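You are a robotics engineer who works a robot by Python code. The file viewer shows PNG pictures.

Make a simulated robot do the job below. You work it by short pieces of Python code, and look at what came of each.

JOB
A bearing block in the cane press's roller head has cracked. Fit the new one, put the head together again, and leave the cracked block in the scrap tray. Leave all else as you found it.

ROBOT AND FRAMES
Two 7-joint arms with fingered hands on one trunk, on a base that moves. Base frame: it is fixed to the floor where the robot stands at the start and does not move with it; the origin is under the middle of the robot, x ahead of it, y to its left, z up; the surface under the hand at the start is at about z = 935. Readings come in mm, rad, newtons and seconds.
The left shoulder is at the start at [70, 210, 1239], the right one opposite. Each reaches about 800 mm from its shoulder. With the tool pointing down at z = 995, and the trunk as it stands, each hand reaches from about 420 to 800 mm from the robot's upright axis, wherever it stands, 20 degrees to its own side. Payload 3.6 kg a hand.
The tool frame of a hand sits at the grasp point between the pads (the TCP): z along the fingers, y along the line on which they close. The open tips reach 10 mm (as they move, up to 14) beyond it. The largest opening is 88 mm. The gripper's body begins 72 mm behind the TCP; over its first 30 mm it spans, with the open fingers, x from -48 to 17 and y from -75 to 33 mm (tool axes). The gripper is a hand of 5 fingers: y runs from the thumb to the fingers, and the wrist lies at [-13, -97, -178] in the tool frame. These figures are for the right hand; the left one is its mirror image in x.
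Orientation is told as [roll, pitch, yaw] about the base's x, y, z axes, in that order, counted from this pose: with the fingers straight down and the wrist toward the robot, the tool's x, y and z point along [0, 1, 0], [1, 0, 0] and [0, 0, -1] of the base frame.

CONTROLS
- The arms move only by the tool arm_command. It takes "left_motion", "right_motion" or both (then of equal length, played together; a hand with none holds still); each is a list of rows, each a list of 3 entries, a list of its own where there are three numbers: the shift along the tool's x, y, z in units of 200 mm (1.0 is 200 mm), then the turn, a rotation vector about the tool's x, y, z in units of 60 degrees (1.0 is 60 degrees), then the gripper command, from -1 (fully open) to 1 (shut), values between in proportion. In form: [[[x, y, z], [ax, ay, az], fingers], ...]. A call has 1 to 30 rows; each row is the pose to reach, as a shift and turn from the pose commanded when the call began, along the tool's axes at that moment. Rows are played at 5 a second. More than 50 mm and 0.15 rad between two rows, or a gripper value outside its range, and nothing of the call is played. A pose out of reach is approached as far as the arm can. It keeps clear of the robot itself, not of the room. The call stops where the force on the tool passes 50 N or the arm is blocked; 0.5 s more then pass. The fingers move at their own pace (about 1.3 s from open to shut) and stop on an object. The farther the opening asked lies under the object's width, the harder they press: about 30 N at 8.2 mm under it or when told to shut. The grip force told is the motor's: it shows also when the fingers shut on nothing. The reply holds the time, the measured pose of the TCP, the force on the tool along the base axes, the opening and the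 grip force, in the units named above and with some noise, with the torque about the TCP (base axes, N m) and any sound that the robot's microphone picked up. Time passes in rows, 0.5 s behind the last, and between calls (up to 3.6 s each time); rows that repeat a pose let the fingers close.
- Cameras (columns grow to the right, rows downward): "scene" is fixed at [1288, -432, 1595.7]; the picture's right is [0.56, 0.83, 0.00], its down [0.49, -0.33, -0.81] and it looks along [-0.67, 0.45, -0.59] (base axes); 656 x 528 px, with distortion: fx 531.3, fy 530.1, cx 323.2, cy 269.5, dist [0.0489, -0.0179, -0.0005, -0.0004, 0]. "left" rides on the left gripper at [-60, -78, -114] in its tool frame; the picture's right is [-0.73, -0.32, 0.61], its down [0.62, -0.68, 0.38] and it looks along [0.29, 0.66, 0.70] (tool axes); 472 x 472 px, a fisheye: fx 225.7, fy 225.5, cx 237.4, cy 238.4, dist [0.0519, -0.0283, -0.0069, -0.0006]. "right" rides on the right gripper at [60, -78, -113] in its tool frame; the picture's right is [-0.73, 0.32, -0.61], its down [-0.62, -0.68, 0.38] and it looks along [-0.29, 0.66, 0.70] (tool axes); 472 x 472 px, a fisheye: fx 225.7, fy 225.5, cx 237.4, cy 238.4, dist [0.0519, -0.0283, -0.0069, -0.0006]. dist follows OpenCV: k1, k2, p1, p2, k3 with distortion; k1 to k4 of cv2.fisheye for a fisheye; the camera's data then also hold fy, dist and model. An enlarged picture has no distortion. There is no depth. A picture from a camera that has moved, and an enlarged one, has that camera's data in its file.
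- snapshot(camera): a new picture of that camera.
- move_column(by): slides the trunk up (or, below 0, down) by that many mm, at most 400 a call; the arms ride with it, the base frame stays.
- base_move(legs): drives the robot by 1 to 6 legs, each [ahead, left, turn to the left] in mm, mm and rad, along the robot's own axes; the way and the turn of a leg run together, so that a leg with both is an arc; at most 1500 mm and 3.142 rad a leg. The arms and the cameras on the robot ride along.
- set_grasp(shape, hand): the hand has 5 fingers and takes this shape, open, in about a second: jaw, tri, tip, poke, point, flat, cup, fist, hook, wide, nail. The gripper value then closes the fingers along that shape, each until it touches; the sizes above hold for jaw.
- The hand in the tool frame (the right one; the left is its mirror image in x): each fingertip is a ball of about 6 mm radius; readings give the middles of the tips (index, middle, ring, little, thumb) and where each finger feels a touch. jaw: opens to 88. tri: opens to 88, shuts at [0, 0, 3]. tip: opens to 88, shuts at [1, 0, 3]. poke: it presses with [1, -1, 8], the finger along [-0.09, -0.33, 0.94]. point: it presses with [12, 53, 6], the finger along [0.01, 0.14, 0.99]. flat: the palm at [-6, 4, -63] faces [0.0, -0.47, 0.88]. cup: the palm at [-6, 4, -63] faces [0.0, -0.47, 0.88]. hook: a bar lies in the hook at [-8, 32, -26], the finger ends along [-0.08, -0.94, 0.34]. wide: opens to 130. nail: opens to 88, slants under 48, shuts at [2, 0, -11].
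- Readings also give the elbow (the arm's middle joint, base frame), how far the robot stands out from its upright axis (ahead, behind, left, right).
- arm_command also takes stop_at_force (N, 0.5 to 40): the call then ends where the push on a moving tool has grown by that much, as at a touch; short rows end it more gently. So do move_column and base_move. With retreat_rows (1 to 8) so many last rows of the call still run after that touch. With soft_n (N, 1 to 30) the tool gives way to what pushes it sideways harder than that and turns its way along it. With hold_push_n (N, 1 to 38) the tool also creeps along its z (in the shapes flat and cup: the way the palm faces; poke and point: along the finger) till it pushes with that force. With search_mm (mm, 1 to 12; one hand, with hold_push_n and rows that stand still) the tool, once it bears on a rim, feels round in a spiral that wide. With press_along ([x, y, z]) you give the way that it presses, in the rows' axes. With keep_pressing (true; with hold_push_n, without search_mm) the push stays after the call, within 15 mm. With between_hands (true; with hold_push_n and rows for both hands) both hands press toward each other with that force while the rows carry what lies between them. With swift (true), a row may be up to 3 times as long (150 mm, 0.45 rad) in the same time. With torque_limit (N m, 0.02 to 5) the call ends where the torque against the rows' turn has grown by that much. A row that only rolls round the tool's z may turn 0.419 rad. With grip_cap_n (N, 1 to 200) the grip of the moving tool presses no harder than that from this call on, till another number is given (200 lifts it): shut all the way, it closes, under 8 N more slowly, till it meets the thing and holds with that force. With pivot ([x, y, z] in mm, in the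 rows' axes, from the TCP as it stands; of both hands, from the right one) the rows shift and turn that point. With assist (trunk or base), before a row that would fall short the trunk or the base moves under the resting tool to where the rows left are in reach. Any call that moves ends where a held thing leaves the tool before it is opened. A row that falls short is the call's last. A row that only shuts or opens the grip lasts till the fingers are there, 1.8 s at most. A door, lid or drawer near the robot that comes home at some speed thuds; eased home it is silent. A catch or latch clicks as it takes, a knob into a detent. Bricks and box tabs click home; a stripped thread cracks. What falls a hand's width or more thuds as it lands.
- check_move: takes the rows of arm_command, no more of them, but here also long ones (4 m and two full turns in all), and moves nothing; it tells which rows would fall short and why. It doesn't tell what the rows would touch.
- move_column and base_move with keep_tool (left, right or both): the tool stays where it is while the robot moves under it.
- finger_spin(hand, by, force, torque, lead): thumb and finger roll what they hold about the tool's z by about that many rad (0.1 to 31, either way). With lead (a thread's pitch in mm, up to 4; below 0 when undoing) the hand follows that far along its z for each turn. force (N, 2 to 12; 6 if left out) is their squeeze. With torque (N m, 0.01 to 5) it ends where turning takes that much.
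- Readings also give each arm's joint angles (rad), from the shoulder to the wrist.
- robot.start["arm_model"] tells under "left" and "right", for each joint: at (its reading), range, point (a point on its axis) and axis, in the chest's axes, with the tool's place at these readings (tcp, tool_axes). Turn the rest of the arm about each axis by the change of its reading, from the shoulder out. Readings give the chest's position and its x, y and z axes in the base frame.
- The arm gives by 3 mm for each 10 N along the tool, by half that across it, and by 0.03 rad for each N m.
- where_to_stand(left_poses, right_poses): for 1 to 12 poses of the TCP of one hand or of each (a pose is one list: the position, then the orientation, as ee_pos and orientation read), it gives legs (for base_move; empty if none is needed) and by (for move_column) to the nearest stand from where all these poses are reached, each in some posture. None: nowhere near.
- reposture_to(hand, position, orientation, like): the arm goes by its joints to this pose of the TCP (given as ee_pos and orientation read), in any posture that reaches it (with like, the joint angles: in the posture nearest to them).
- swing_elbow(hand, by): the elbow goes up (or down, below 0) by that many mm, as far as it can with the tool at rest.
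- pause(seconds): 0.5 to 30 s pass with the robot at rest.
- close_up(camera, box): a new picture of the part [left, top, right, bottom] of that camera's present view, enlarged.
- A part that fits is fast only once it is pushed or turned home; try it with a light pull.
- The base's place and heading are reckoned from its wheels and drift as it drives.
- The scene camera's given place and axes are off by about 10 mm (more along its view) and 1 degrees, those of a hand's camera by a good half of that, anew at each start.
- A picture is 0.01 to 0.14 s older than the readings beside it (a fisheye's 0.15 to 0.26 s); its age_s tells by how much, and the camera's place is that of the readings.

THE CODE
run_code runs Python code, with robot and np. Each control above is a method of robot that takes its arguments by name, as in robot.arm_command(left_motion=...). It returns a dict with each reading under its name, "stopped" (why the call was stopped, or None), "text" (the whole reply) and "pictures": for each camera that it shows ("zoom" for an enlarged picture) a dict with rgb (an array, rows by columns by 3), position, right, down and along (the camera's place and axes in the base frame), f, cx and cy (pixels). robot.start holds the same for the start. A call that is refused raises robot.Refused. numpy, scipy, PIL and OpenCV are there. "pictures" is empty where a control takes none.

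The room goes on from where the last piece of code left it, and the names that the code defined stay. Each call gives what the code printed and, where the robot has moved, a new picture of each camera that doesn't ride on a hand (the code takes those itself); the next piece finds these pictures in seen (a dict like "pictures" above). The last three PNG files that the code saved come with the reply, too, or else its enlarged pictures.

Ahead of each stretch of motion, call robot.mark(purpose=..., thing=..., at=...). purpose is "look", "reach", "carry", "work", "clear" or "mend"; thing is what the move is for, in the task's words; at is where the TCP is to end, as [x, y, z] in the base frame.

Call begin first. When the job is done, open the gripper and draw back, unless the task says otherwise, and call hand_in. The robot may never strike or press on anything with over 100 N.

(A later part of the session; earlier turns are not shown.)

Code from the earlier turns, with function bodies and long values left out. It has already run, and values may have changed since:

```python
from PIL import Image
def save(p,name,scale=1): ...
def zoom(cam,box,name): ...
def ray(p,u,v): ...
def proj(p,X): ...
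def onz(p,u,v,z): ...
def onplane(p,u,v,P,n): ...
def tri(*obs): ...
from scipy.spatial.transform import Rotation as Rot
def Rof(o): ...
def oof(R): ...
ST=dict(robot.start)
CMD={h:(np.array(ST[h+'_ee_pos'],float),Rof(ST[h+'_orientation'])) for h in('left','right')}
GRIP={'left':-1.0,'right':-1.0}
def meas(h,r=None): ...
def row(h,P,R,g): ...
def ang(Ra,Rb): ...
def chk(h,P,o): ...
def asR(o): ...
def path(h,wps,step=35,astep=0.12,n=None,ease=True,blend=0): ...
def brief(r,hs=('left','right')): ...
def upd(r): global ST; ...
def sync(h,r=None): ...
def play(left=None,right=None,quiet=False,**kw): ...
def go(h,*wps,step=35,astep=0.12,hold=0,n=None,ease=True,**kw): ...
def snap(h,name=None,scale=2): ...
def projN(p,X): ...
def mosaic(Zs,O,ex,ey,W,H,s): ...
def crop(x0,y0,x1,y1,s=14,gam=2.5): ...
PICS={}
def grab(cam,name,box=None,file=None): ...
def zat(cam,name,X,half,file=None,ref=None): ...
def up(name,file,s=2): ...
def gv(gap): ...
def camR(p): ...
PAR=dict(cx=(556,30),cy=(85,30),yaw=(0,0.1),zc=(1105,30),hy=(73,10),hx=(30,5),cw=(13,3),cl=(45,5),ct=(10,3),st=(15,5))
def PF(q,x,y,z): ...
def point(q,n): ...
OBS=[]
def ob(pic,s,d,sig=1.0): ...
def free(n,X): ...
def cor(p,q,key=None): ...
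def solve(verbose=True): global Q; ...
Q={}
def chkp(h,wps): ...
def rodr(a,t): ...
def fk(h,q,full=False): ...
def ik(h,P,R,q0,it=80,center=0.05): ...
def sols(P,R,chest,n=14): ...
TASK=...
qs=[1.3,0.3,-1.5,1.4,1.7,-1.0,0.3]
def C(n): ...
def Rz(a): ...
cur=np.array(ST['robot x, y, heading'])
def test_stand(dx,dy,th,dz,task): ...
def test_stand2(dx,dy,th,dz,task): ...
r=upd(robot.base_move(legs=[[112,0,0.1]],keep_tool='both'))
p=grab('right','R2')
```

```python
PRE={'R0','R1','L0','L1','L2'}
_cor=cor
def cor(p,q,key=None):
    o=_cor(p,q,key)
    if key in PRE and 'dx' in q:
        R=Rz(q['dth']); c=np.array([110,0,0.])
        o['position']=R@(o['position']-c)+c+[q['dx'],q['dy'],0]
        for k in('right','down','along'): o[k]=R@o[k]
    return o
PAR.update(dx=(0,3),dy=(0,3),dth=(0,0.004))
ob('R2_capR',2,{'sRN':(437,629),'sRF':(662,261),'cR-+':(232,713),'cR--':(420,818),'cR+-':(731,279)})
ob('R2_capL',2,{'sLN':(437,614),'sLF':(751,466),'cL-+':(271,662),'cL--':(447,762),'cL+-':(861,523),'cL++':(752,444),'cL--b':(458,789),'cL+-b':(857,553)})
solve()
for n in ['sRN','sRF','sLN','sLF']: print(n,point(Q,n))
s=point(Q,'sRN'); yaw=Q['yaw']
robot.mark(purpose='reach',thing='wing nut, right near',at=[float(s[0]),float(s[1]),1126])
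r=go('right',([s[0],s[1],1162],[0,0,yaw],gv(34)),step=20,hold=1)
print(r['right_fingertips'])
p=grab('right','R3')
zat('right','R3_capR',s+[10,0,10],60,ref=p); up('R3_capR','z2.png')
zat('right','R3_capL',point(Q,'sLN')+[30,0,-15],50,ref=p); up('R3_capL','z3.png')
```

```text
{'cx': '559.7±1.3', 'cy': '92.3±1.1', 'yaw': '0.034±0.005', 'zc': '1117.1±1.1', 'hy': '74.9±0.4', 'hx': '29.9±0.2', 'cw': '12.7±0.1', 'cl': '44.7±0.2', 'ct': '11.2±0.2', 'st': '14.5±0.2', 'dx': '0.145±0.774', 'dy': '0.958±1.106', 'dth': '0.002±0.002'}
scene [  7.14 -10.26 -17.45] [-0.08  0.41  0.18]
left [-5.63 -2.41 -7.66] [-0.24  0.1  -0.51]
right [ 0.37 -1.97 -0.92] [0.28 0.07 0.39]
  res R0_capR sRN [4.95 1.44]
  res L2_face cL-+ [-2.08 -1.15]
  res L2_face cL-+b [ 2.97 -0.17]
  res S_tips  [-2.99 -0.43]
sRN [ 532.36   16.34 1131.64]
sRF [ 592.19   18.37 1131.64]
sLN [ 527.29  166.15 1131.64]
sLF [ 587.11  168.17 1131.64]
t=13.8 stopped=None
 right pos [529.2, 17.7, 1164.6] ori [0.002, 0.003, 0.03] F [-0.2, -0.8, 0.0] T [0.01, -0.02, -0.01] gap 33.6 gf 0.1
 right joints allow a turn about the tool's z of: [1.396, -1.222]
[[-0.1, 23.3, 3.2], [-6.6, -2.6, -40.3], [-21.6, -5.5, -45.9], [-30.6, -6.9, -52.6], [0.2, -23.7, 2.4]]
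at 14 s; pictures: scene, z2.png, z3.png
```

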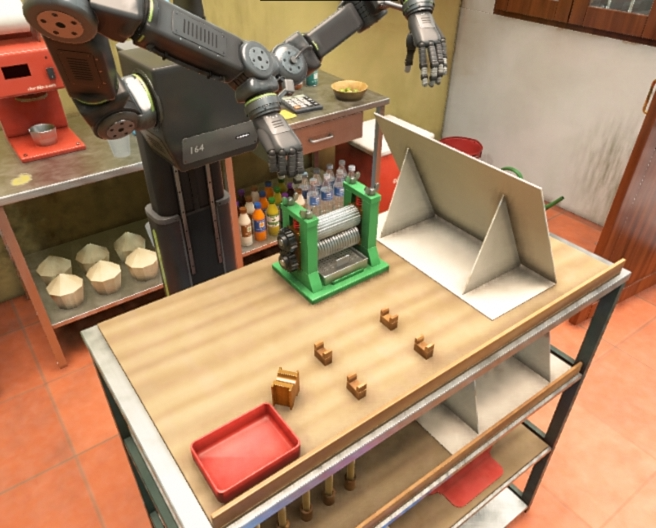

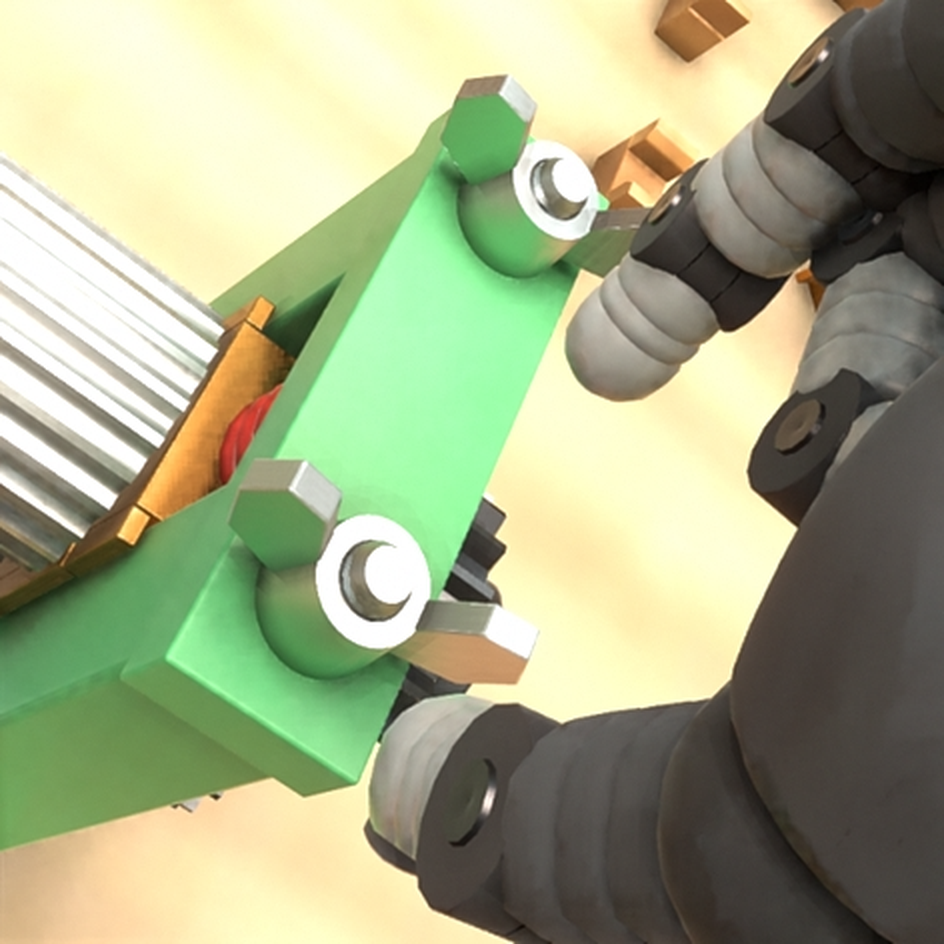

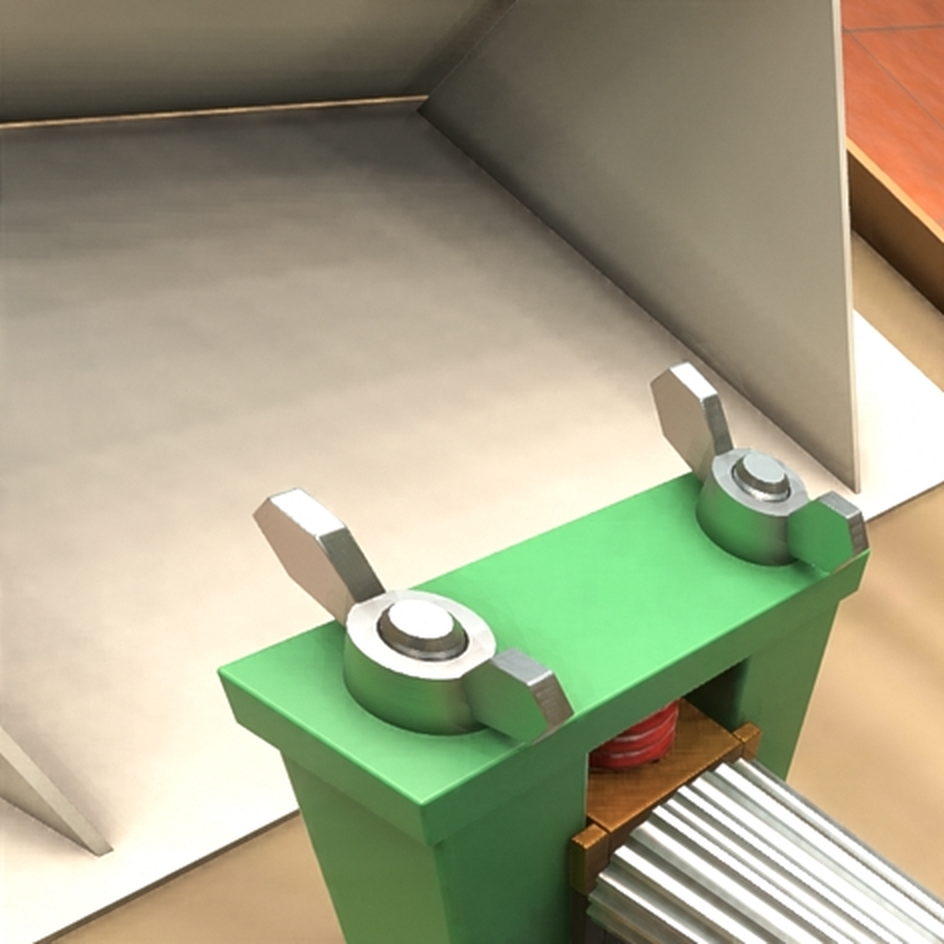

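```python
ob('R3_capR',2,{'sRN':(388,574),'sRF':(572,179),'cR-+':(166,657),'cR--':(358,783),'cR-+b':(123,677),'cR--b':(305,797)})
ob('R3_capL',2,{'sLN':(422,619),'sLF':(763,466),'cL-+':(219,671),'cL--':(421,806),'cL-+b':(238,722),'cL--b':(428,846)})
OBS[:]=[o for o in OBS if o[0] not in('R1_tips',)]
P,R=meas('right'); it=P+R@np.array([0.3,23.3,3.2])
ob('R3_capR',2,[(it,(622,346))],3)
solve()
for n in ['sRN','sRF','sLN','sLF']: print(n,point(Q,n))
print(2*proj(C('R3_capR'),it),2*proj(C('R3_capR'),P+R@np.array([0.2,-23.7,2.4])))
for n in ['R2','R3']:
    p=PICS[n]; P,R=p['tcp']; print(n,R.T@(p['position']-P))
zat('scene','S_low',[560,10,990],45); up('S_low','z1.png',1.5)
zat('right','R3_low',[520,60,990],60); up('R3_low','z2.png',2)
```

```text
{'cx': '560.2±1.1', 'cy': '93.4±0.8', 'yaw': '0.033±0.005', 'zc': '1117.0±1.0', 'hy': '75.0±0.3', 'hx': '29.9±0.2', 'cw': '12.7±0.1', 'cl': '44.7±0.2', 'ct': '11.2±0.1', 'st': '14.5±0.1', 'dx': '-0.099±0.692', 'dy': '1.0±1.0', 'dth': '0.001±0.002'}
scene [  7.03 -10.33 -17.26] [-0.08  0.48  0.22]
left [-6.46 -1.83 -6.94] [-0.24  0.05 -0.48]
right [-0.25 -3.16 -0.66] [0.25 0.03 0.43]
  res R0_capR sRN [4.83 1.49]
  res L2_face cL-+ [-2.13 -1.12]
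  res L2_face cL-+b [ 2.96 -0.17]
  res S_tips  [-3.98 -0.38]
sRN [ 532.76   17.49 1131.56]
sRF [ 592.61   19.44 1131.56]
sLN [ 527.86  167.33 1131.56]
sLF [ 587.72  169.29 1131.56]
[619.24 338.71] [452.96 773.36]
R2 [  60.78  -76.68 -113.92]
R3 [  59.53  -76.19 -112.95]
at 14 s; pictures: z1.png, z2.png
```

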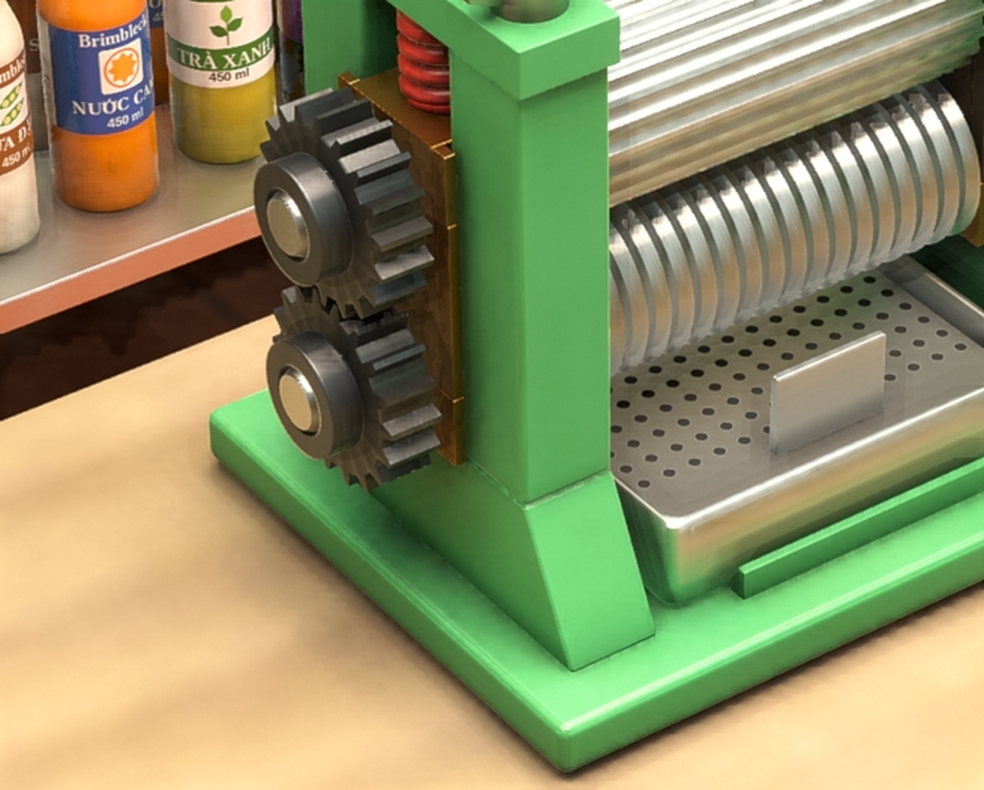

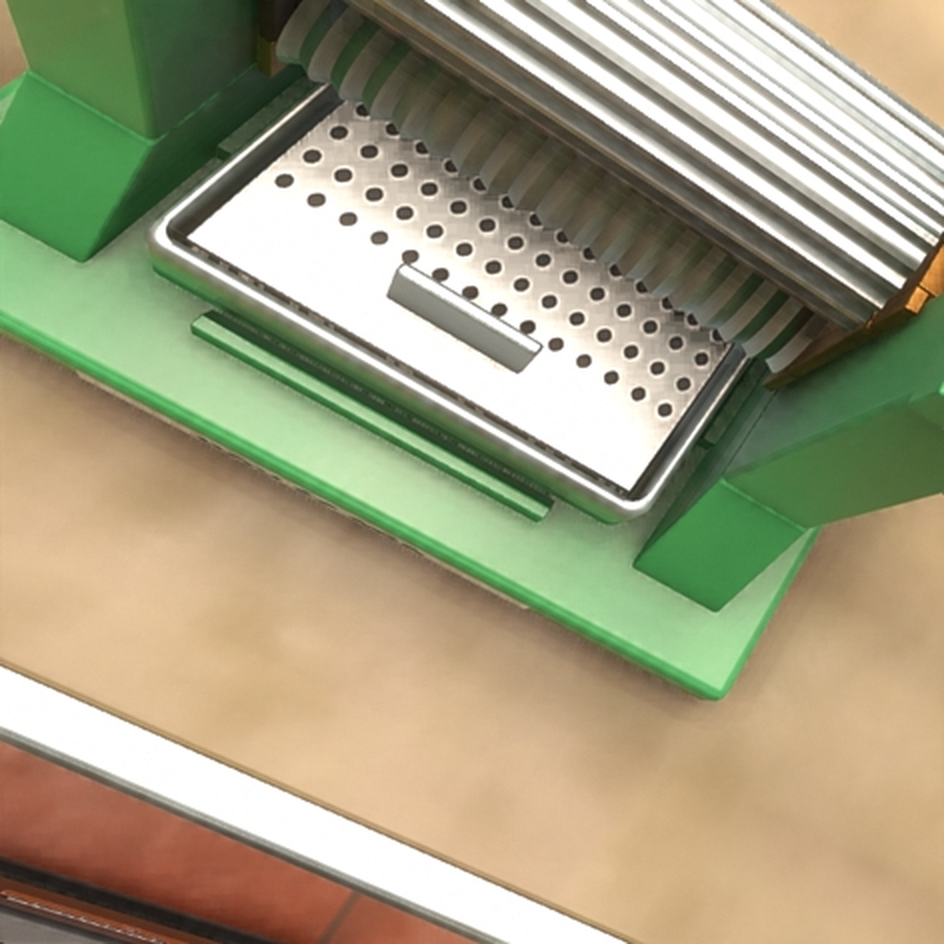

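```python
PAR.update(fx=(61,5),px=(43,4),pw=(12,2),zb=(950,15),zk=(985,20))
def foot(sx,side,sy): return lambda q: PF(q,sx*q['fx'],side*q['hy']+sy*q['pw'],q['zb'])
def knee(sx,side,sy): return lambda q: PF(q,sx*q['px'],side*q['hy']+sy*q['pw'],q['zk'])
ob('S_low',1.5,[(foot(1,-1,-1),(571,671)),(foot(1,-1,1),(654,634)),(knee(1,-1,-1),(526,503)),(knee(1,-1,1),(609,471))],1.3)
ob('R3_low',2,[(foot(-1,-1,1),(636,566)),(foot(-1,-1,-1),(715,611)),(knee(-1,-1,1),(724,479)),(knee(-1,-1,-1),(808,528)),(foot(-1,1,-1),(84,261)),(knee(-1,1,-1),(154,139)),(knee(-1,1,1),(28,70))])
OBS[:]=[o for o in OBS if not(o[0]=='R0_capR' and isinstance(o[1],str) and o[1]=='sRN')]
solve()
def loc(X): return (Rz(-Q['yaw'])@(np.array(X)-[Q['cx'],Q['cy'],0])).round(1)
def W(x,y,z): return PF(Q,x,y,z)
def ony(pic,s,u,v,y): return loc(onplane(C(pic),(u+.5)/s-.5,(v+.5)/s-.5,W(0,y,0),Rz(Q['yaw'])[:,1]))
def onx(pic,s,u,v,x): return loc(onplane(C(pic),(u+.5)/s-.5,(v+.5)/s-.5,W(x,0,0),Rz(Q['yaw'])[:,0]))
for n,uv in dict(top=(450,156),j1=(453,227),j2=(456,401),bot=(457,464),topN=(338,76)).items(): print(n,ony('S_low',1.5,*uv,-91))
print('base',ony('S_low',1.5,567,773,-99.5),ony('S_low',1.5,567,735,-99))
print('shaft ends',onx('S_low',1.5,285,225,0),onx('S_low',1.5,296,400,0))
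for n,uv in dict(wtopL=(472,412),woutL=(420,468),wbotL=(455,540),wtopR=(690,332),woutR=(741,372),hubtop=(581,445)).items(): print(n,onx('S_capR',1.5,*uv,30))
for n,uv in dict(top=(264,237),j1=(277,272),j2=(303,362),bot=(312,396),topF=(121,199)).items(): print(n,ony('L2_face',1,*uv,91))
for n in ['sRN','sRF','sLN','sLF']: print(n,point(Q,n))
```

```text
{'cx': '560.4±1.1', 'cy': '93.5±0.8', 'yaw': '0.032±0.005', 'zc': '1116.8±1.0', 'hy': '75.1±0.3', 'hx': '30.0±0.2', 'cw': '12.7±0.1', 'cl': '44.8±0.2', 'ct': '11.3±0.1', 'st': '14.5±0.1', 'dx': '-0.133±0.692', 'dy': '1.2±1.0', 'dth': '0.001±0.002', 'fx': '59.1±0.5', 'px': '42.1±0.4', 'pw': '11.3±0.1', 'zb': '962.6±1.5', 'zk': '998.6±1.4'}
scene [  6.67 -10.17 -19.34] [-0.1   0.51  0.21]
left [-6.78 -1.46 -7.3 ] [-0.25  0.04 -0.48]
right [-0.25 -3.08 -0.85] [0.28 0.05 0.45]
  res L2_face cL-+ [-2.12 -1.12]
  res L2_face cL-+b [ 2.98 -0.16]
  res S_tips  [-3.93 -0.48]
top [  22.6  -91.  1081.4]
j1 [  23.   -91.  1063.5]
j2 [  22.2  -91.  1017.2]
bot [ 21.8 -91.  999.7]
topN [ -21.1  -91.  1079.4]
base [ 75.5 -99.5 950.7] [ 74.9 -99.  961. ]
shaft ends [   0.  -119.  1062.6] [  -0.  -118.7 1016.2]
wtopL [  30.   -88.2 1136.6]
woutL [  30.   -94.6 1132.4]
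wbotL [  30.   -90.6 1122.7]
wtopR [  30.   -61.5 1136.8]
woutR [  30.   -55.2 1130.1]
hubtop [  30.   -75.1 1128.3]
top [ -20.7   91.  1078.1]
j1 [ -21.4   91.  1063.2]
j2 [ -21.3   91.  1019.2]
bot [ -20.9   91.  1000.2]
topF [  19.    91.  1080.4]
sRN [ 532.86   17.44 1131.34]
sRF [ 592.82   19.39 1131.34]
sLN [ 527.99  167.6  1131.34]
sLF [ 587.95  169.54 1131.34]
at 14 s; pictures: none, as the robot has not moved
```

```python
def goS(h,*w,**k):
    sync(h); return go(h,*w,**k)
def grip(h,g,hold=1,**k):
    return play(**{h:[(CMD[h][0],CMD[h][1],g)]*(1+hold)},**k)
s=point(Q,'sRN'); yaw=Q['yaw']
r=goS('right',([s[0],s[1],1140],[0,0,yaw],gv(30)),([s[0],s[1],1127.5],),step=8,stop_at_force=3)
robot.mark(purpose='work',thing='wing nut, right near',at=[float(s[0]),float(s[1]),1127.5])
r=grip('right',1,hold=2,grip_cap_n=15); print(r['text'])
p=grab('right','R4')
zat('right','R4_nut',s+[0,0,-4],45,ref=p); up('R4_nut','z2.png')
zat('scene','S_nut',s,20); up('S_nut','z1.png',1.5)
```

```text
t=15.8 stopped=None
 right pos [535.2, 15.4, 1125.1] ori [-0.006, -0.003, 0.039] F [-1.1, 0.3, 0.6] T [-0.01, -0.01, -0.01] gap 30.2 gf 0.1
 right joints allow a turn about the tool's z of: [1.396, -1.222]
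t=17.7 stopped=None
 right pos [535.7, 15.1, 1125.5] ori [-0.006, -0.005, 0.034] F [2.0, -0.7, 0.5] T [-0.01, -0.05, 0.01] gap 8.2 gf 16.0
 left_mean force: [-0.09, 0.05, 0.19]
 right_mean force: [0.91, -0.48, 0.56]
 right_touch: [[2.3, 7.4, 4.9], None, None, None, [1.2, -7.3, 3.2]]
 right joints allow a turn about the tool's z of: [1.396, -1.222]
t: 17.7
left_ee_pos: [451.2, 389.3, 1270.1]
left_orientation: [0.004, 0.0, -0.303]
left_force: [-0.2, -0.7, -0.1]
left_mean force: [-0.09, 0.05, 0.19]
left_ft_torque: [-0.03, 0.03, -0.03]
left_finger_gap: 87.7
left_gripper_force: 0.1
left_shape: jaw
left_fingertips: [[-5.3, 49.4, 2.1], [9.3, 49.3, 3.5], [23.3, 50.6, -0.1], [35.7, 48.1, -16.0], [-0.3, -50.2, 0.1]]
left_joint angles: [0.606, 1.894, -0.045, 2.073, 2.053, -1.276, 0.089]
left_elbow: [102.2, 510.6, 1337.4]
right_ee_pos: [535.7, 15.1, 1125.5]
right_orientation: [-0.006, -0.005, 0.034]
right_force: [2.0, -0.7, 0.5]
right_mean force: [0.91, -0.48, 0.56]
right_ft_torque: [-0.01, -0.05, 0.01]
right_finger_gap: 8.2
right_gripper_force: 16.0
right_shape: tip
right_fingertips: [[2.0, 10.4, 4.2], [-6.0, -3.6, -46.0], [-20.5, -6.2, -51.2], [-30.1, -6.6, -55.2], [0.1, -11.1, 2.1]]
right_touch: [[2.3, 7.4, 4.9], -, -, -, [1.2, -7.3, 3.2]]
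right_joint angles: [2.447, 0.318, -2.155, 2.25, -1.716, 1.077, -1.19]
right_elbow: [411.9, -248.6, 1461.7]
right joints allow a turn about the tool's z of: [1.396, -1.222]
trunk travel left (down, up): [-776.0, 164.0]
robot x, y, heading: [109.2, 7.0, 0.097]
stands out: [457.0, 267.0, 576.0, 354.0]
chest position: [113.6, 7.2, 1239.5]
chest axes: [[0.9953, 0.0963, -0.0021], [-0.0963, 0.9953, -0.001], [0.002, 0.0012, 1.0]]
at 18 s; pictures: scene, z2.png, z1.png
```

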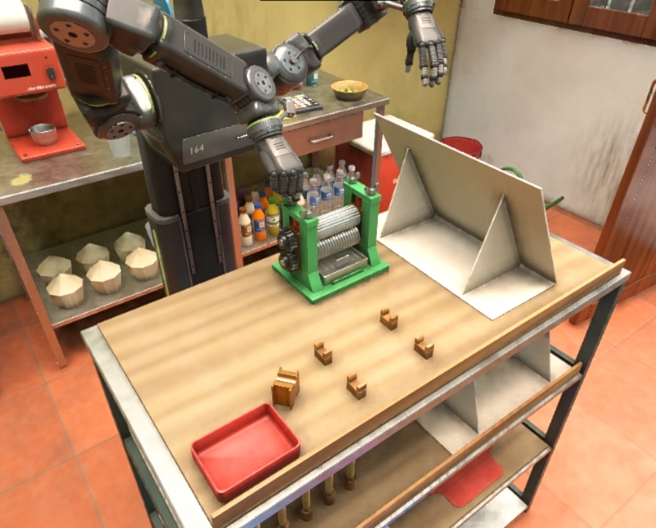

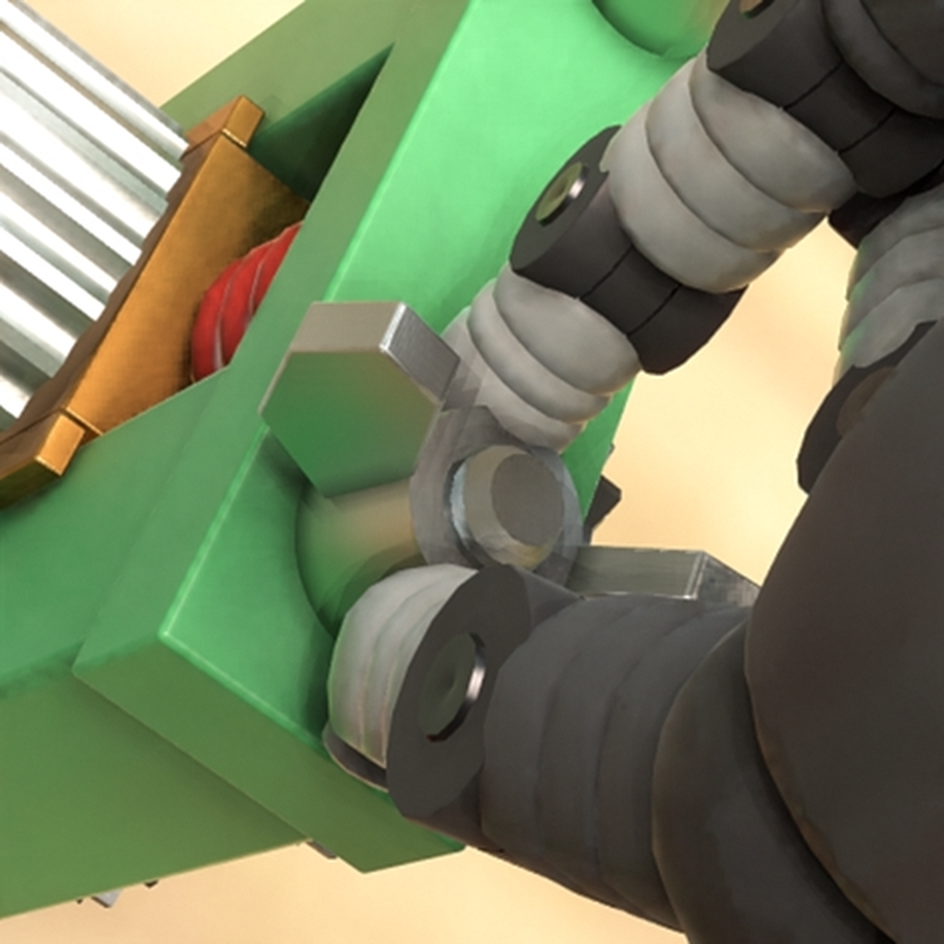

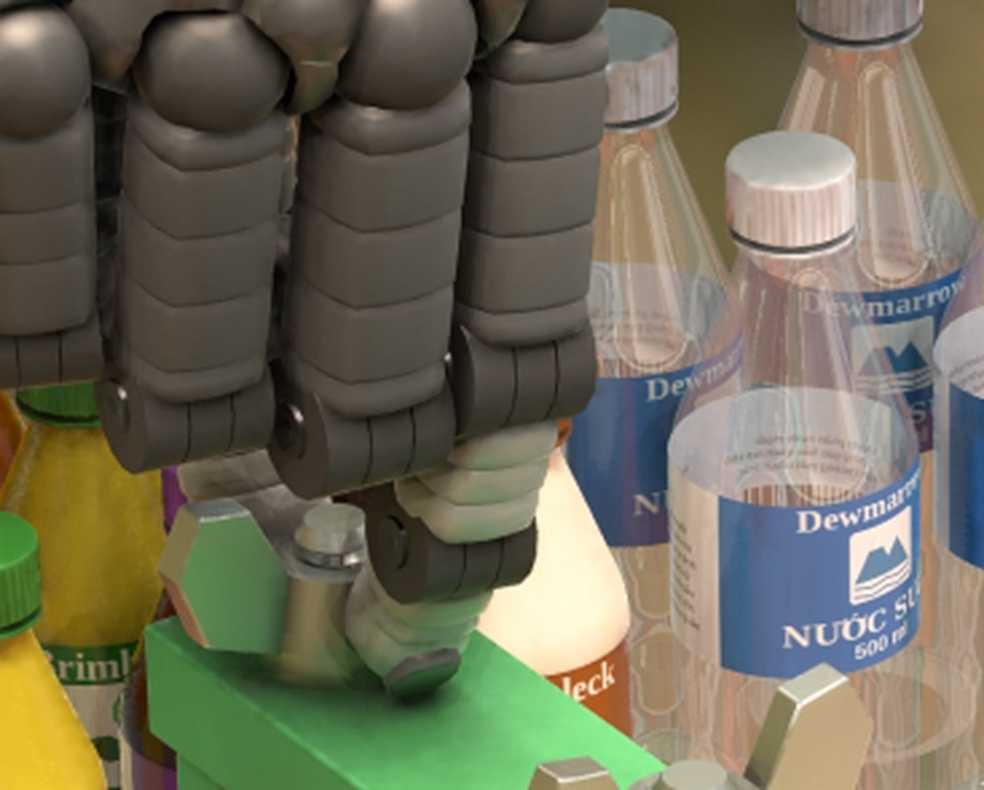

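```python
LOG={}
LOG['nutRN']=(meas('right'),CMD['right'],ST['right_fingertips'],ST['right_joint angles'])
print(PICS['R3']['position'],PICS['R3_low']['position'])
P,R=CMD['right']
r=go('right',(P+[0,0,6],),step=2,ease=False,stop_at_force=5)
print(r['right_fingertips'])
zat('scene','S_nut2',s,20); up('S_nut2','z1.png',1.5)
zat('right','R5_nut',s+[0,0,-4],45); up('R5_nut','z2.png')
```

```text
[ 451.6   74.7 1277.9] [ 451.6   74.7 1277.9]
t=19.7 stopped=stopped in row 3 (right hand): the force on the tool changed by as much as was asked; the commanded pose now lies on the row's line, as far along as the tool got
 right pos [534.4, 17.1, 1127.6] ori [-0.004, -0.004, 0.039] F [1.3, 1.3, 4.3] T [-0.01, 0.01, 0.03] gap 7.5 gf 14.9
 right_touch: [[1.2, 7.2, 4.8], None, None, None, [1.7, -5.6, 2.5]]
 right joints allow a turn about the tool's z of: [1.396, -1.222]
 stopped in row 3 (right hand): the force on the tool changed by as much as was asked; the commanded pose now lies on the row's line, as far along as the tool got
[[2.0, 10.4, 4.2], [-6.5, -2.1, -49.2], [-21.1, -3.6, -54.7], [-29.9, -5.6, -58.9], [3.1, -10.3, 1.7]]
at 20 s; pictures: scene, z1.png, z2.png
```

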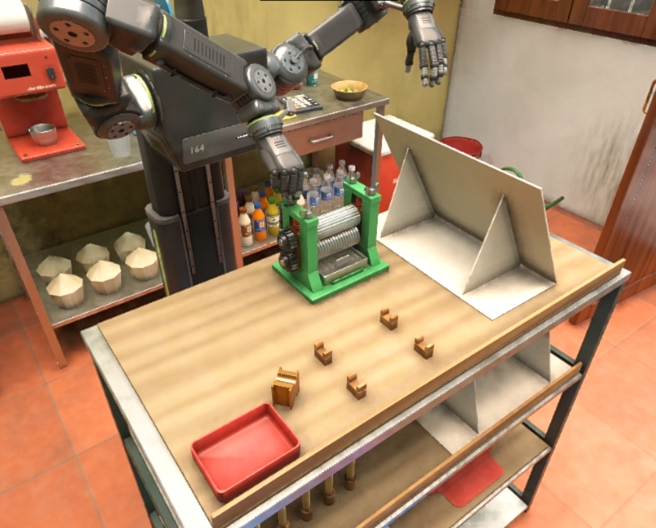

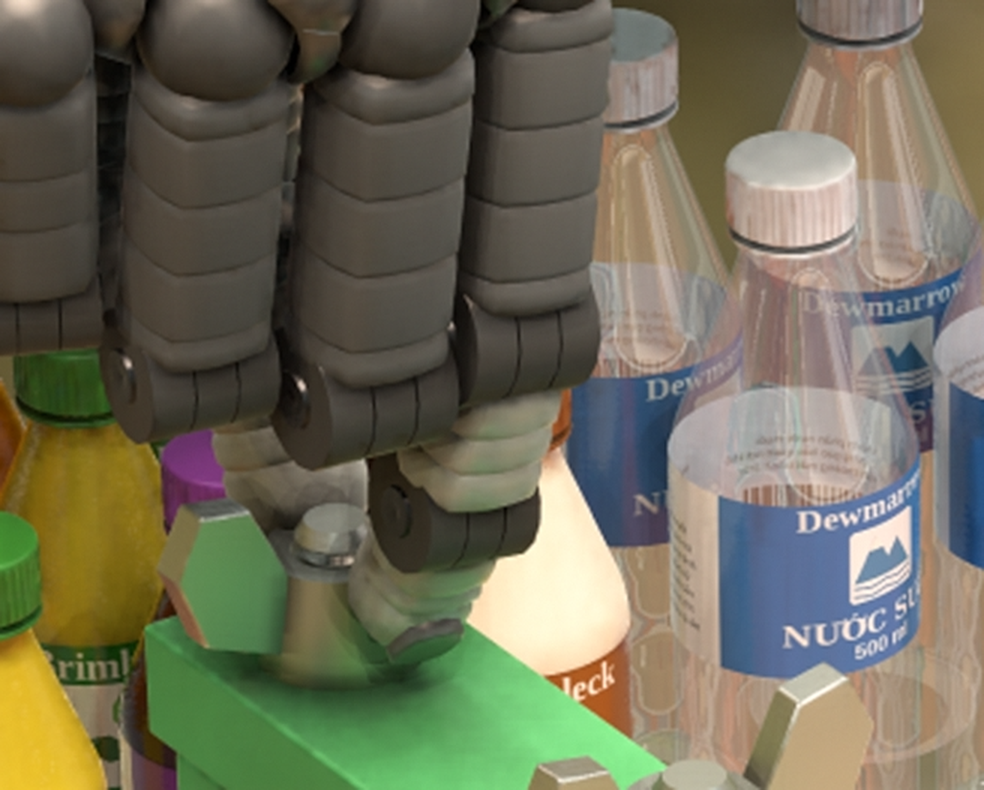

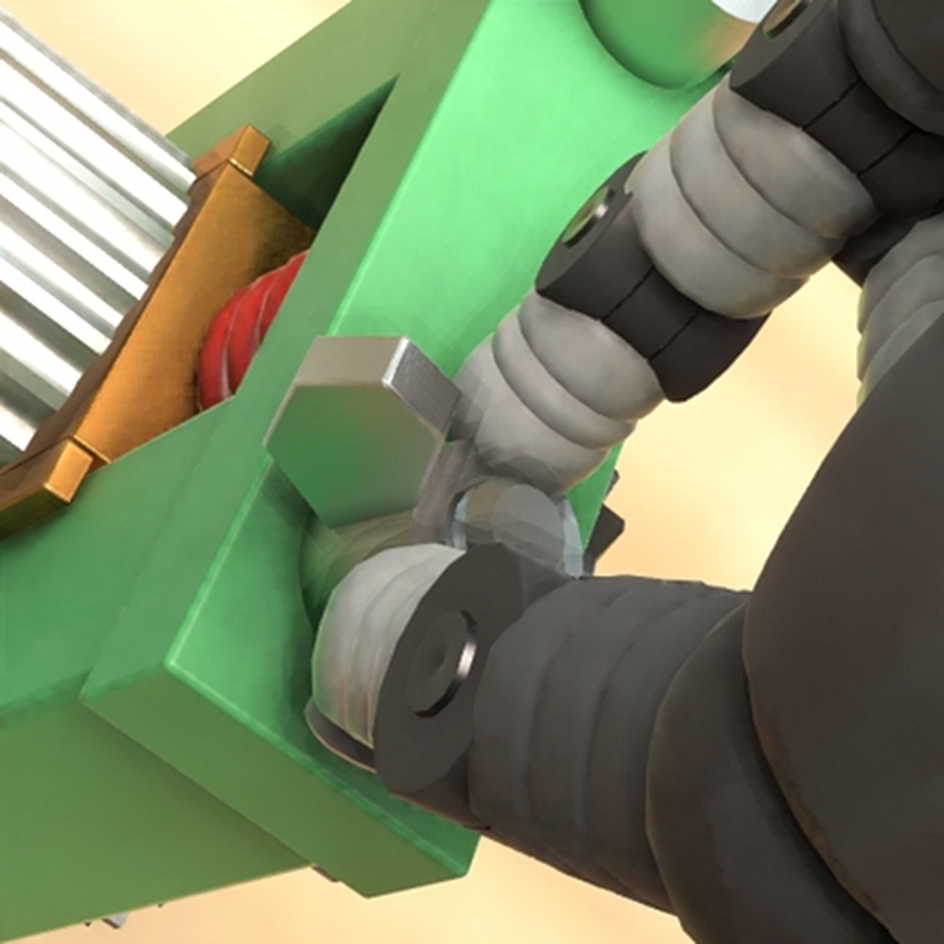

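```python
def turn_rows(h,dyaw,c_tool=(0,0,0),dz=0,astep=0.15,g=None):
    P,R=CMD[h]; c=P+R@np.array(c_tool,float); n=max(1,int(np.ceil(abs(dyaw)/astep))); out=[]
    for k in range(1,n+1):
        A=Rz(dyaw*k/n); out.append((c+A@(P-c)+[0,0,dz*k/n],A@R,GRIP[h] if g is None else g))
    return out
rows=turn_rows('right',0.8,(2,0,0),dz=-1,astep=0.12)
print(robot.check_move(right_motion=[row('right',*w) for w in rows])['text'])
r=play(right=rows,torque_limit=0.6)
print(r['right_fingertips'],r['right_joint angles'])
zat('scene','S_nut3',s,20); up('S_nut3','z1.png',1.5)
zat('right','R6_nut',s+[0,0,-4],45); up('R6_nut','z2.png')
```

```text
every row is in reach
right fingertips at the last pose, as now bent (base frame): [[542.0, 25.0, 1122.0], [539.0, 10.0, 1175.0], [548.0, -1.0, 1181.0], [555.0, -8.0, 1185.0], [527.0, 10.0, 1124.0]]
t=22.7 stopped=None
 right pos [535.9, 18.3, 1131.5] ori [-0.001, -0.015, 0.838] F [-2.6, 4.4, 8.7] T [0.03, 0.03, 0.0] gap 7.5 gf 14.7
 right_touch: [[0.5, 4.9, 6.4], None, None, None, [3.6, -8.2, 7.0]]
 right joints allow a turn about the tool's z of: [2.269, -0.349]
[[1.3, 4.9, 2.5], [-7.1, -2.0, -48.0], [-21.1, -3.6, -54.7], [-29.9, -5.6, -58.9], [6.9, -7.0, 1.0]] [2.381, 0.592, -2.201, 2.243, -1.691, 0.634, -2.152]
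at 23 s; pictures: scene, z1.png, z2.png
```

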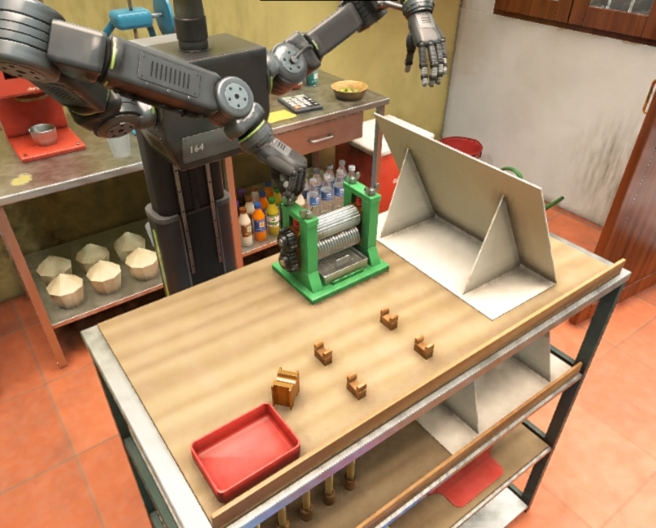

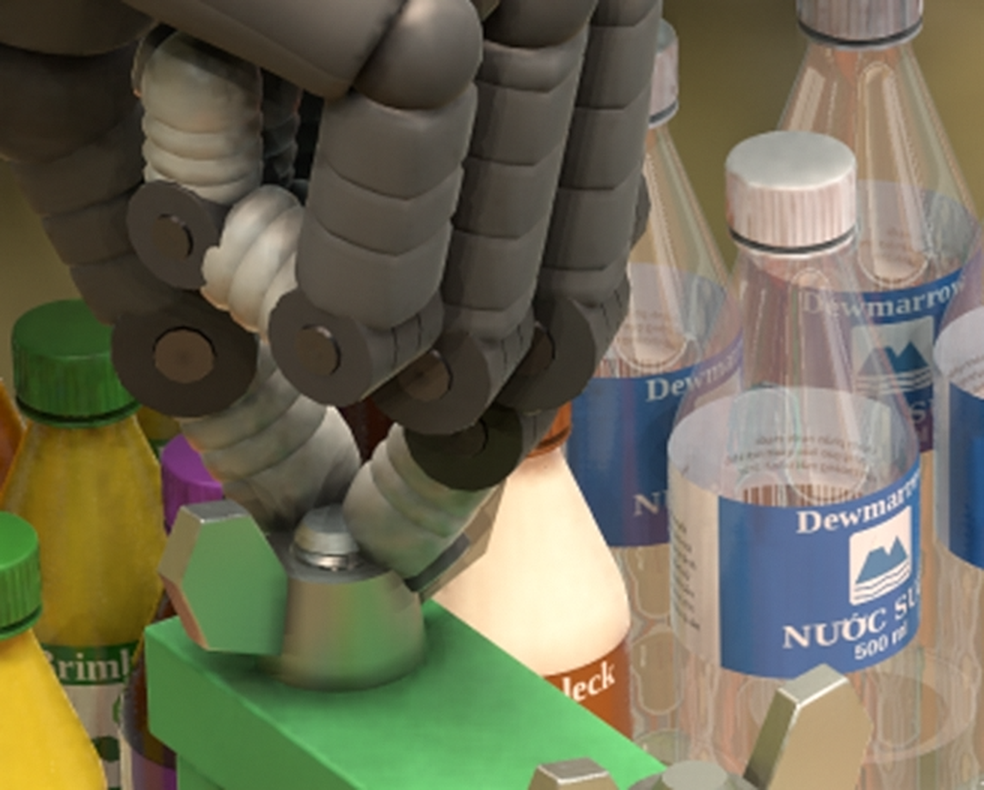

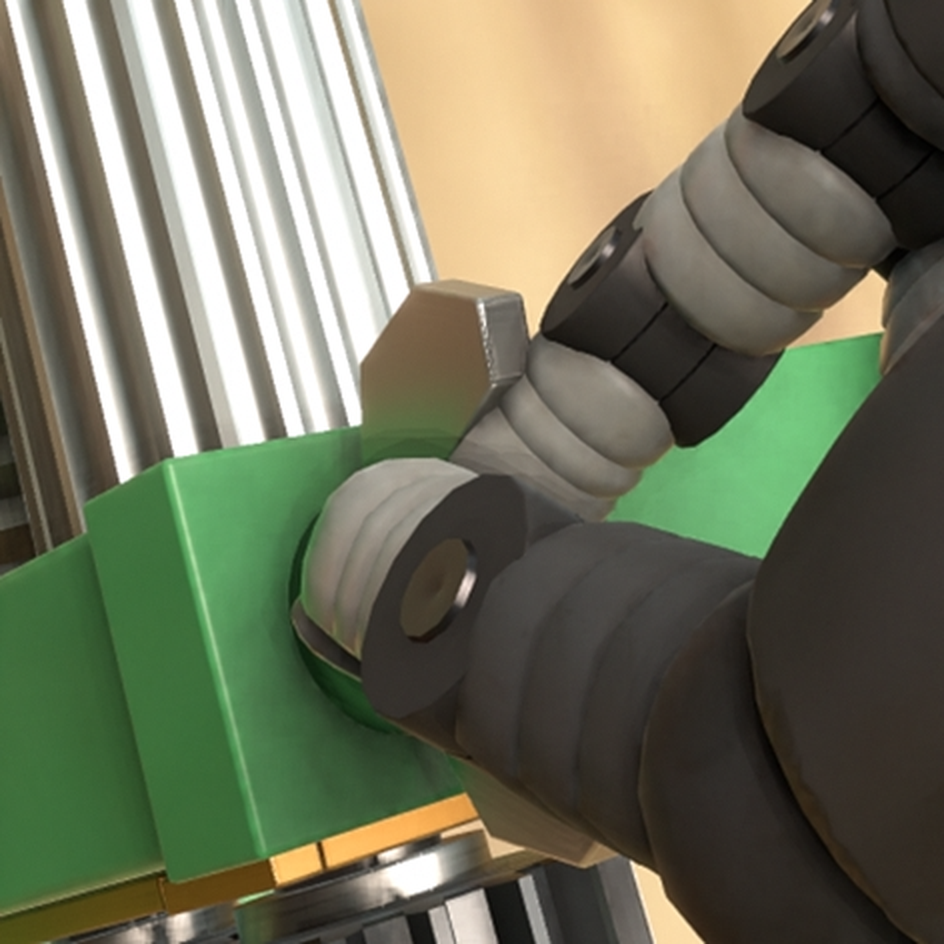

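```python
Image.fromarray(crop(20,765,220,900,18,gam=1.8)).save('m.png')
Image.fromarray(crop(600,730,840,900,14,gam=1.8)).save('m2.png')
zat('scene','S_nut4',point(Q,'sLF')+[0,0,-3],9); up('S_nut4','z1.png',1.5)
print(ST['text'])
```

```text
t: 22.7
left_ee_pos: [448.5, 390.7, 1268.9]
left_orientation: [0.004, 0.0, -0.303]
left_force: [-0.6, -0.3, -0.3]
left_ft_torque: [0.02, -0.01, 0.01]
left_finger_gap: 87.7
left_gripper_force: 0.0
left_shape: jaw
left_fingertips: [[-5.3, 49.4, 2.1], [9.3, 49.3, 3.5], [23.3, 50.6, -0.1], [35.7, 48.1, -16.0], [-0.3, -50.2, 0.1]]
left_joint angles: [0.6, 1.894, -0.044, 2.075, 2.051, -1.272, 0.091]
left_elbow: [102.3, 507.1, 1338.7]
right_ee_pos: [535.9, 18.3, 1131.5]
right_orientation: [-0.001, -0.015, 0.838]
right_force: [-2.6, 4.4, 8.7]
right_ft_torque: [0.03, 0.03, 0.0]
right_finger_gap: 7.5
right_gripper_force: 14.7
right_shape: tip
right_fingertips: [[1.3, 4.9, 2.5], [-7.1, -2.0, -48.0], [-21.1, -3.6, -54.7], [-29.9, -5.6, -58.9], [6.9, -7.0, 1.0]]
right_touch: [[0.5, 4.9, 6.4], -, -, -, [3.6, -8.2, 7.0]]
right_joint angles: [2.381, 0.592, -2.201, 2.243, -1.691, 0.634, -2.152]
right_elbow: [413.3, -329.3, 1422.0]
right joints allow a turn about the tool's z of: [2.269, -0.349]
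trunk travel left (down, up): [-775.0, 165.0]
robot x, y, heading: [109.1, 7.0, 0.097]
stands out: [472.0, 267.0, 578.0, 433.0]
chest position: [111.3, 8.0, 1241.0]
chest axes: [[0.9953, 0.0965, -0.0001], [-0.0965, 0.9953, -0.0022], [-0.0001, 0.0022, 1.0]]
at 23 s; pictures: m.png, m2.png, z1.png
```

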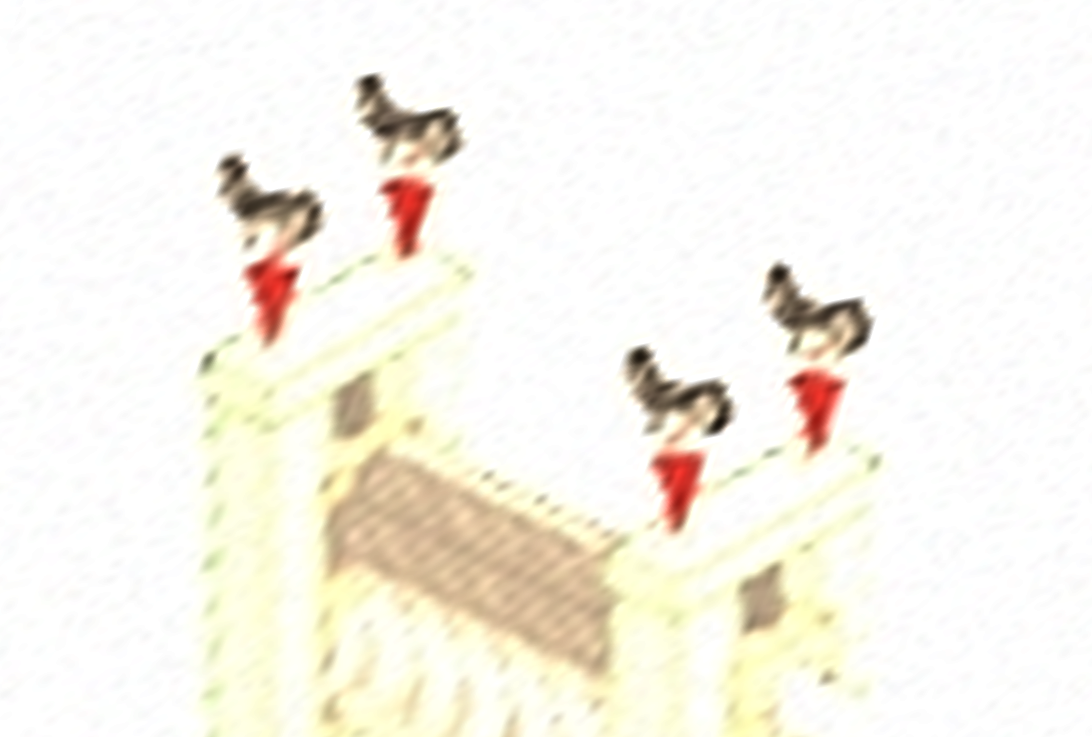

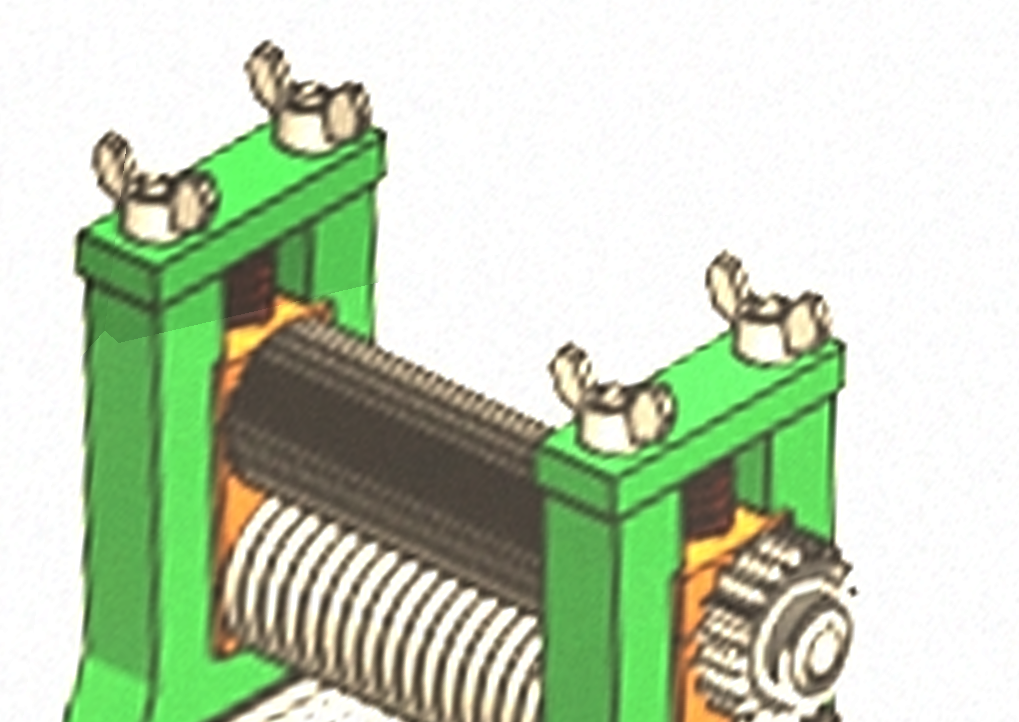

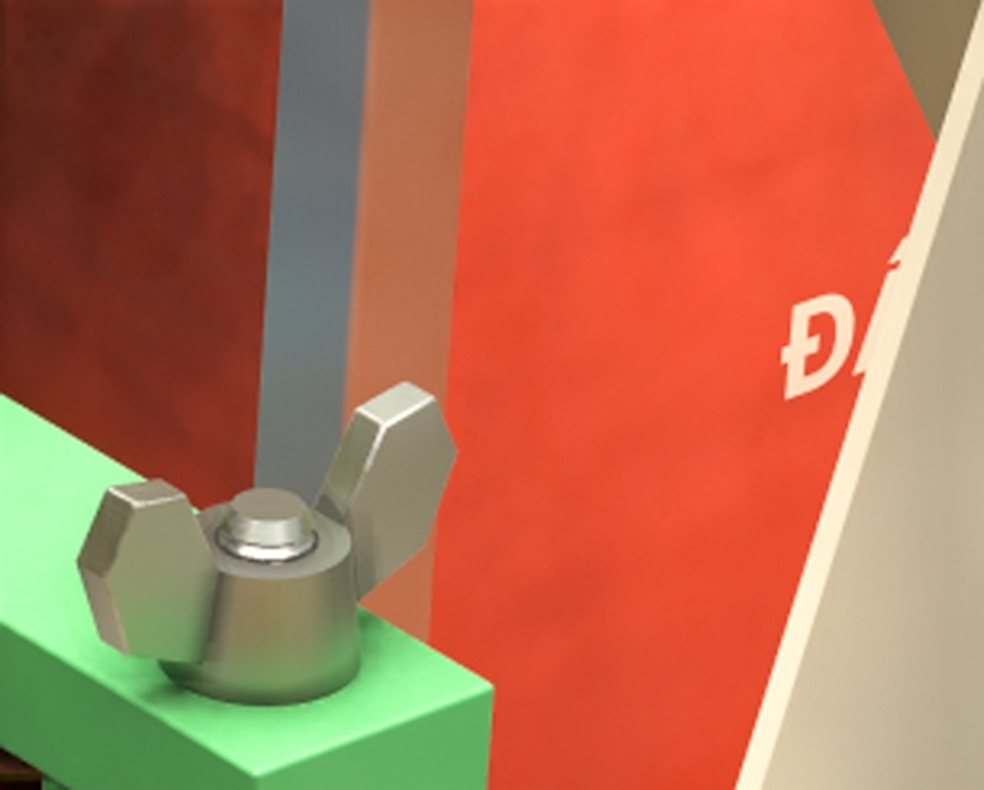

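```python
ob('R4_nut',2,{'sRN':(527,494),'cR-+':(163,635),'cR-+b':(76,671),'cR--b':(366,872)})
ob('R5_nut',2,{'cR-+':(169,664),'cR-+b':(82,698),'cR--b':(369,897)})
ob('R6_nut',2,{'cR-+':(165,463),'cR-+b':(86,503),'cR--b':(169,882),'cR--':(264,868)},1.5)
solve()
for n in ['sRN','sRF','sLN','sLF']: print(n,point(Q,n))
for n in ['R1','R2','R3','R4','R5_nut','R6_nut']:
    p=PICS[n]; P,R=p['tcp']; k=n.split('_')[0]; print(n,R.T@(p['position']-P),np.array([Q[k+'t%d'%i] for i in range(3)]),np.array([Q[k+'r%d'%i] for i in range(3)])*1000)
```

```text
{'cx': '563.1±0.9', 'cy': '91.3±0.8', 'yaw': '0.034±0.005', 'zc': '1114.6±1.4', 'hy': '75.1±0.3', 'hx': '30.0±0.1', 'cw': '12.7±0.1', 'cl': '44.8±0.2', 'ct': '11.3±0.1', 'st': '14.5±0.1', 'dx': '-0.506±0.671', 'dy': '0.756±0.954', 'dth': '0.001±0.002', 'fx': '59.2±0.4', 'px': '42.1±0.4', 'pw': '11.3±0.1', 'zb': '960.3±1.8', 'zk': '996.3±1.7'}
scene [  8.46  -6.57 -21.17] [-0.11  0.39  0.14]
left [-5.96 -3.02 -4.27] [-0.29  0.06 -0.57]
right [ 0.75 -3.15  3.38] [0.38 0.01 0.37]
  res L2_face cL-+ [-2.08 -1.25]
  res L2_face cL-+b [ 2.98 -0.22]
  res S_tips  [-3.61 -3.63]
  res R3_capR  [-2.16 -1.14]
  res R6_nut cR-- [-0.74 -3.1 ]
sRN [ 535.71   15.15 1129.04]
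sRF [ 595.61   17.21 1129.04]
sLN [ 530.52  165.29 1129.04]
sLF [ 590.43  167.36 1129.04]
R1 [  59.23  -76.88 -113.99] [ 0.12 -0.22 -0.13] [-0.74 -0.32 -0.21]
R2 [  60.78  -76.68 -113.92] [-0.51 -0.49  0.46] [-0.8   0.05 -0.85]
R3 [  59.53  -76.19 -112.95] [-0.29 -0.45 -0.12] [-0.45  0.65  0.21]
R4 [  58.71  -77.66 -113.64] [-0.67  0.03 -0.1 ] [ 0.55  0.33 -0.6 ]
R5_nut [  57.76  -78.43 -114.25] [ 0.92  1.02 -0.07] [ 0.87 -0.87  0.85]
R6_nut [  58.22  -78.68 -111.35] [0.41 0.66 0.05] [ 0.36 -0.5   0.44]
at 23 s; pictures: none, as the robot has not moved
```

```python
yaw=0.034
sRN=np.array([535.5,16.5,1129.5])
robot.mark(purpose='mend',thing='wing nut, right near',at=[536,1.5,1131.5])
P,R=meas('right'); sync('right')
r=go('right',(P+[0,0,3],None,gv(18)),(P+[0,-3,16],[0,0,0.7],gv(22)),([536,1.5,1148],[0,0,yaw],gv(22)),step=15,astep=0.14,hold=1,grip_cap_n=200)
r=goS('right',([536,1.5,1131.5],[0,0,yaw]),step=6,stop_at_force=4)
r=grip('right',1,hold=2)
print(r['right_fingertips'])
zat('scene','S_nut5',sRN,20); up('S_nut5','z1.png',1.5)
zat('right','R7_nut',sRN+[0,0,-4],45); up('R7_nut','z2.png')
```

```text
t=25.1 stopped=None
 right pos [536.6, 0.1, 1143.2] ori [-0.009, 0.004, 0.032] F [0.3, 0.1, -0.4] T [-0.02, -0.01, -0.03] gap 22.6 gf 0.0
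 right joints allow a turn about the tool's z of: [1.571, -1.222]
t=26.0 stopped=None
 right pos [535.7, 1.4, 1132.1] ori [0.001, 0.006, 0.031] F [0.2, -0.3, -0.3] T [0.02, 0.01, 0.02] gap 22.6 gf 0.2
 right joints allow a turn about the tool's z of: [1.571, -1.222]
t=27.9 stopped=None
 right pos [536.0, -0.3, 1130.8] ori [0.001, 0.004, 0.031] F [-1.1, -0.6, -0.5] T [-0.01, -0.03, -0.04] gap 0.0 gf 29.9
 left_mean force: [-0.02, 0.28, -0.06]
 right_mean force: [0.15, -0.08, 0.14]
 right_touch: [[0.8, 2.0, 2.9], None, None, None, [-0.4, -2.9, 2.2]]
 right joints allow a turn about the tool's z of: [1.571, -1.222]
[[1.1, 3.3, 3.6], [-6.4, -2.7, -46.0], [-21.4, -5.8, -50.5], [-29.9, -6.3, -55.2], [0.2, -6.7, 1.7]]
at 28 s; pictures: scene, z1.png, z2.png
```

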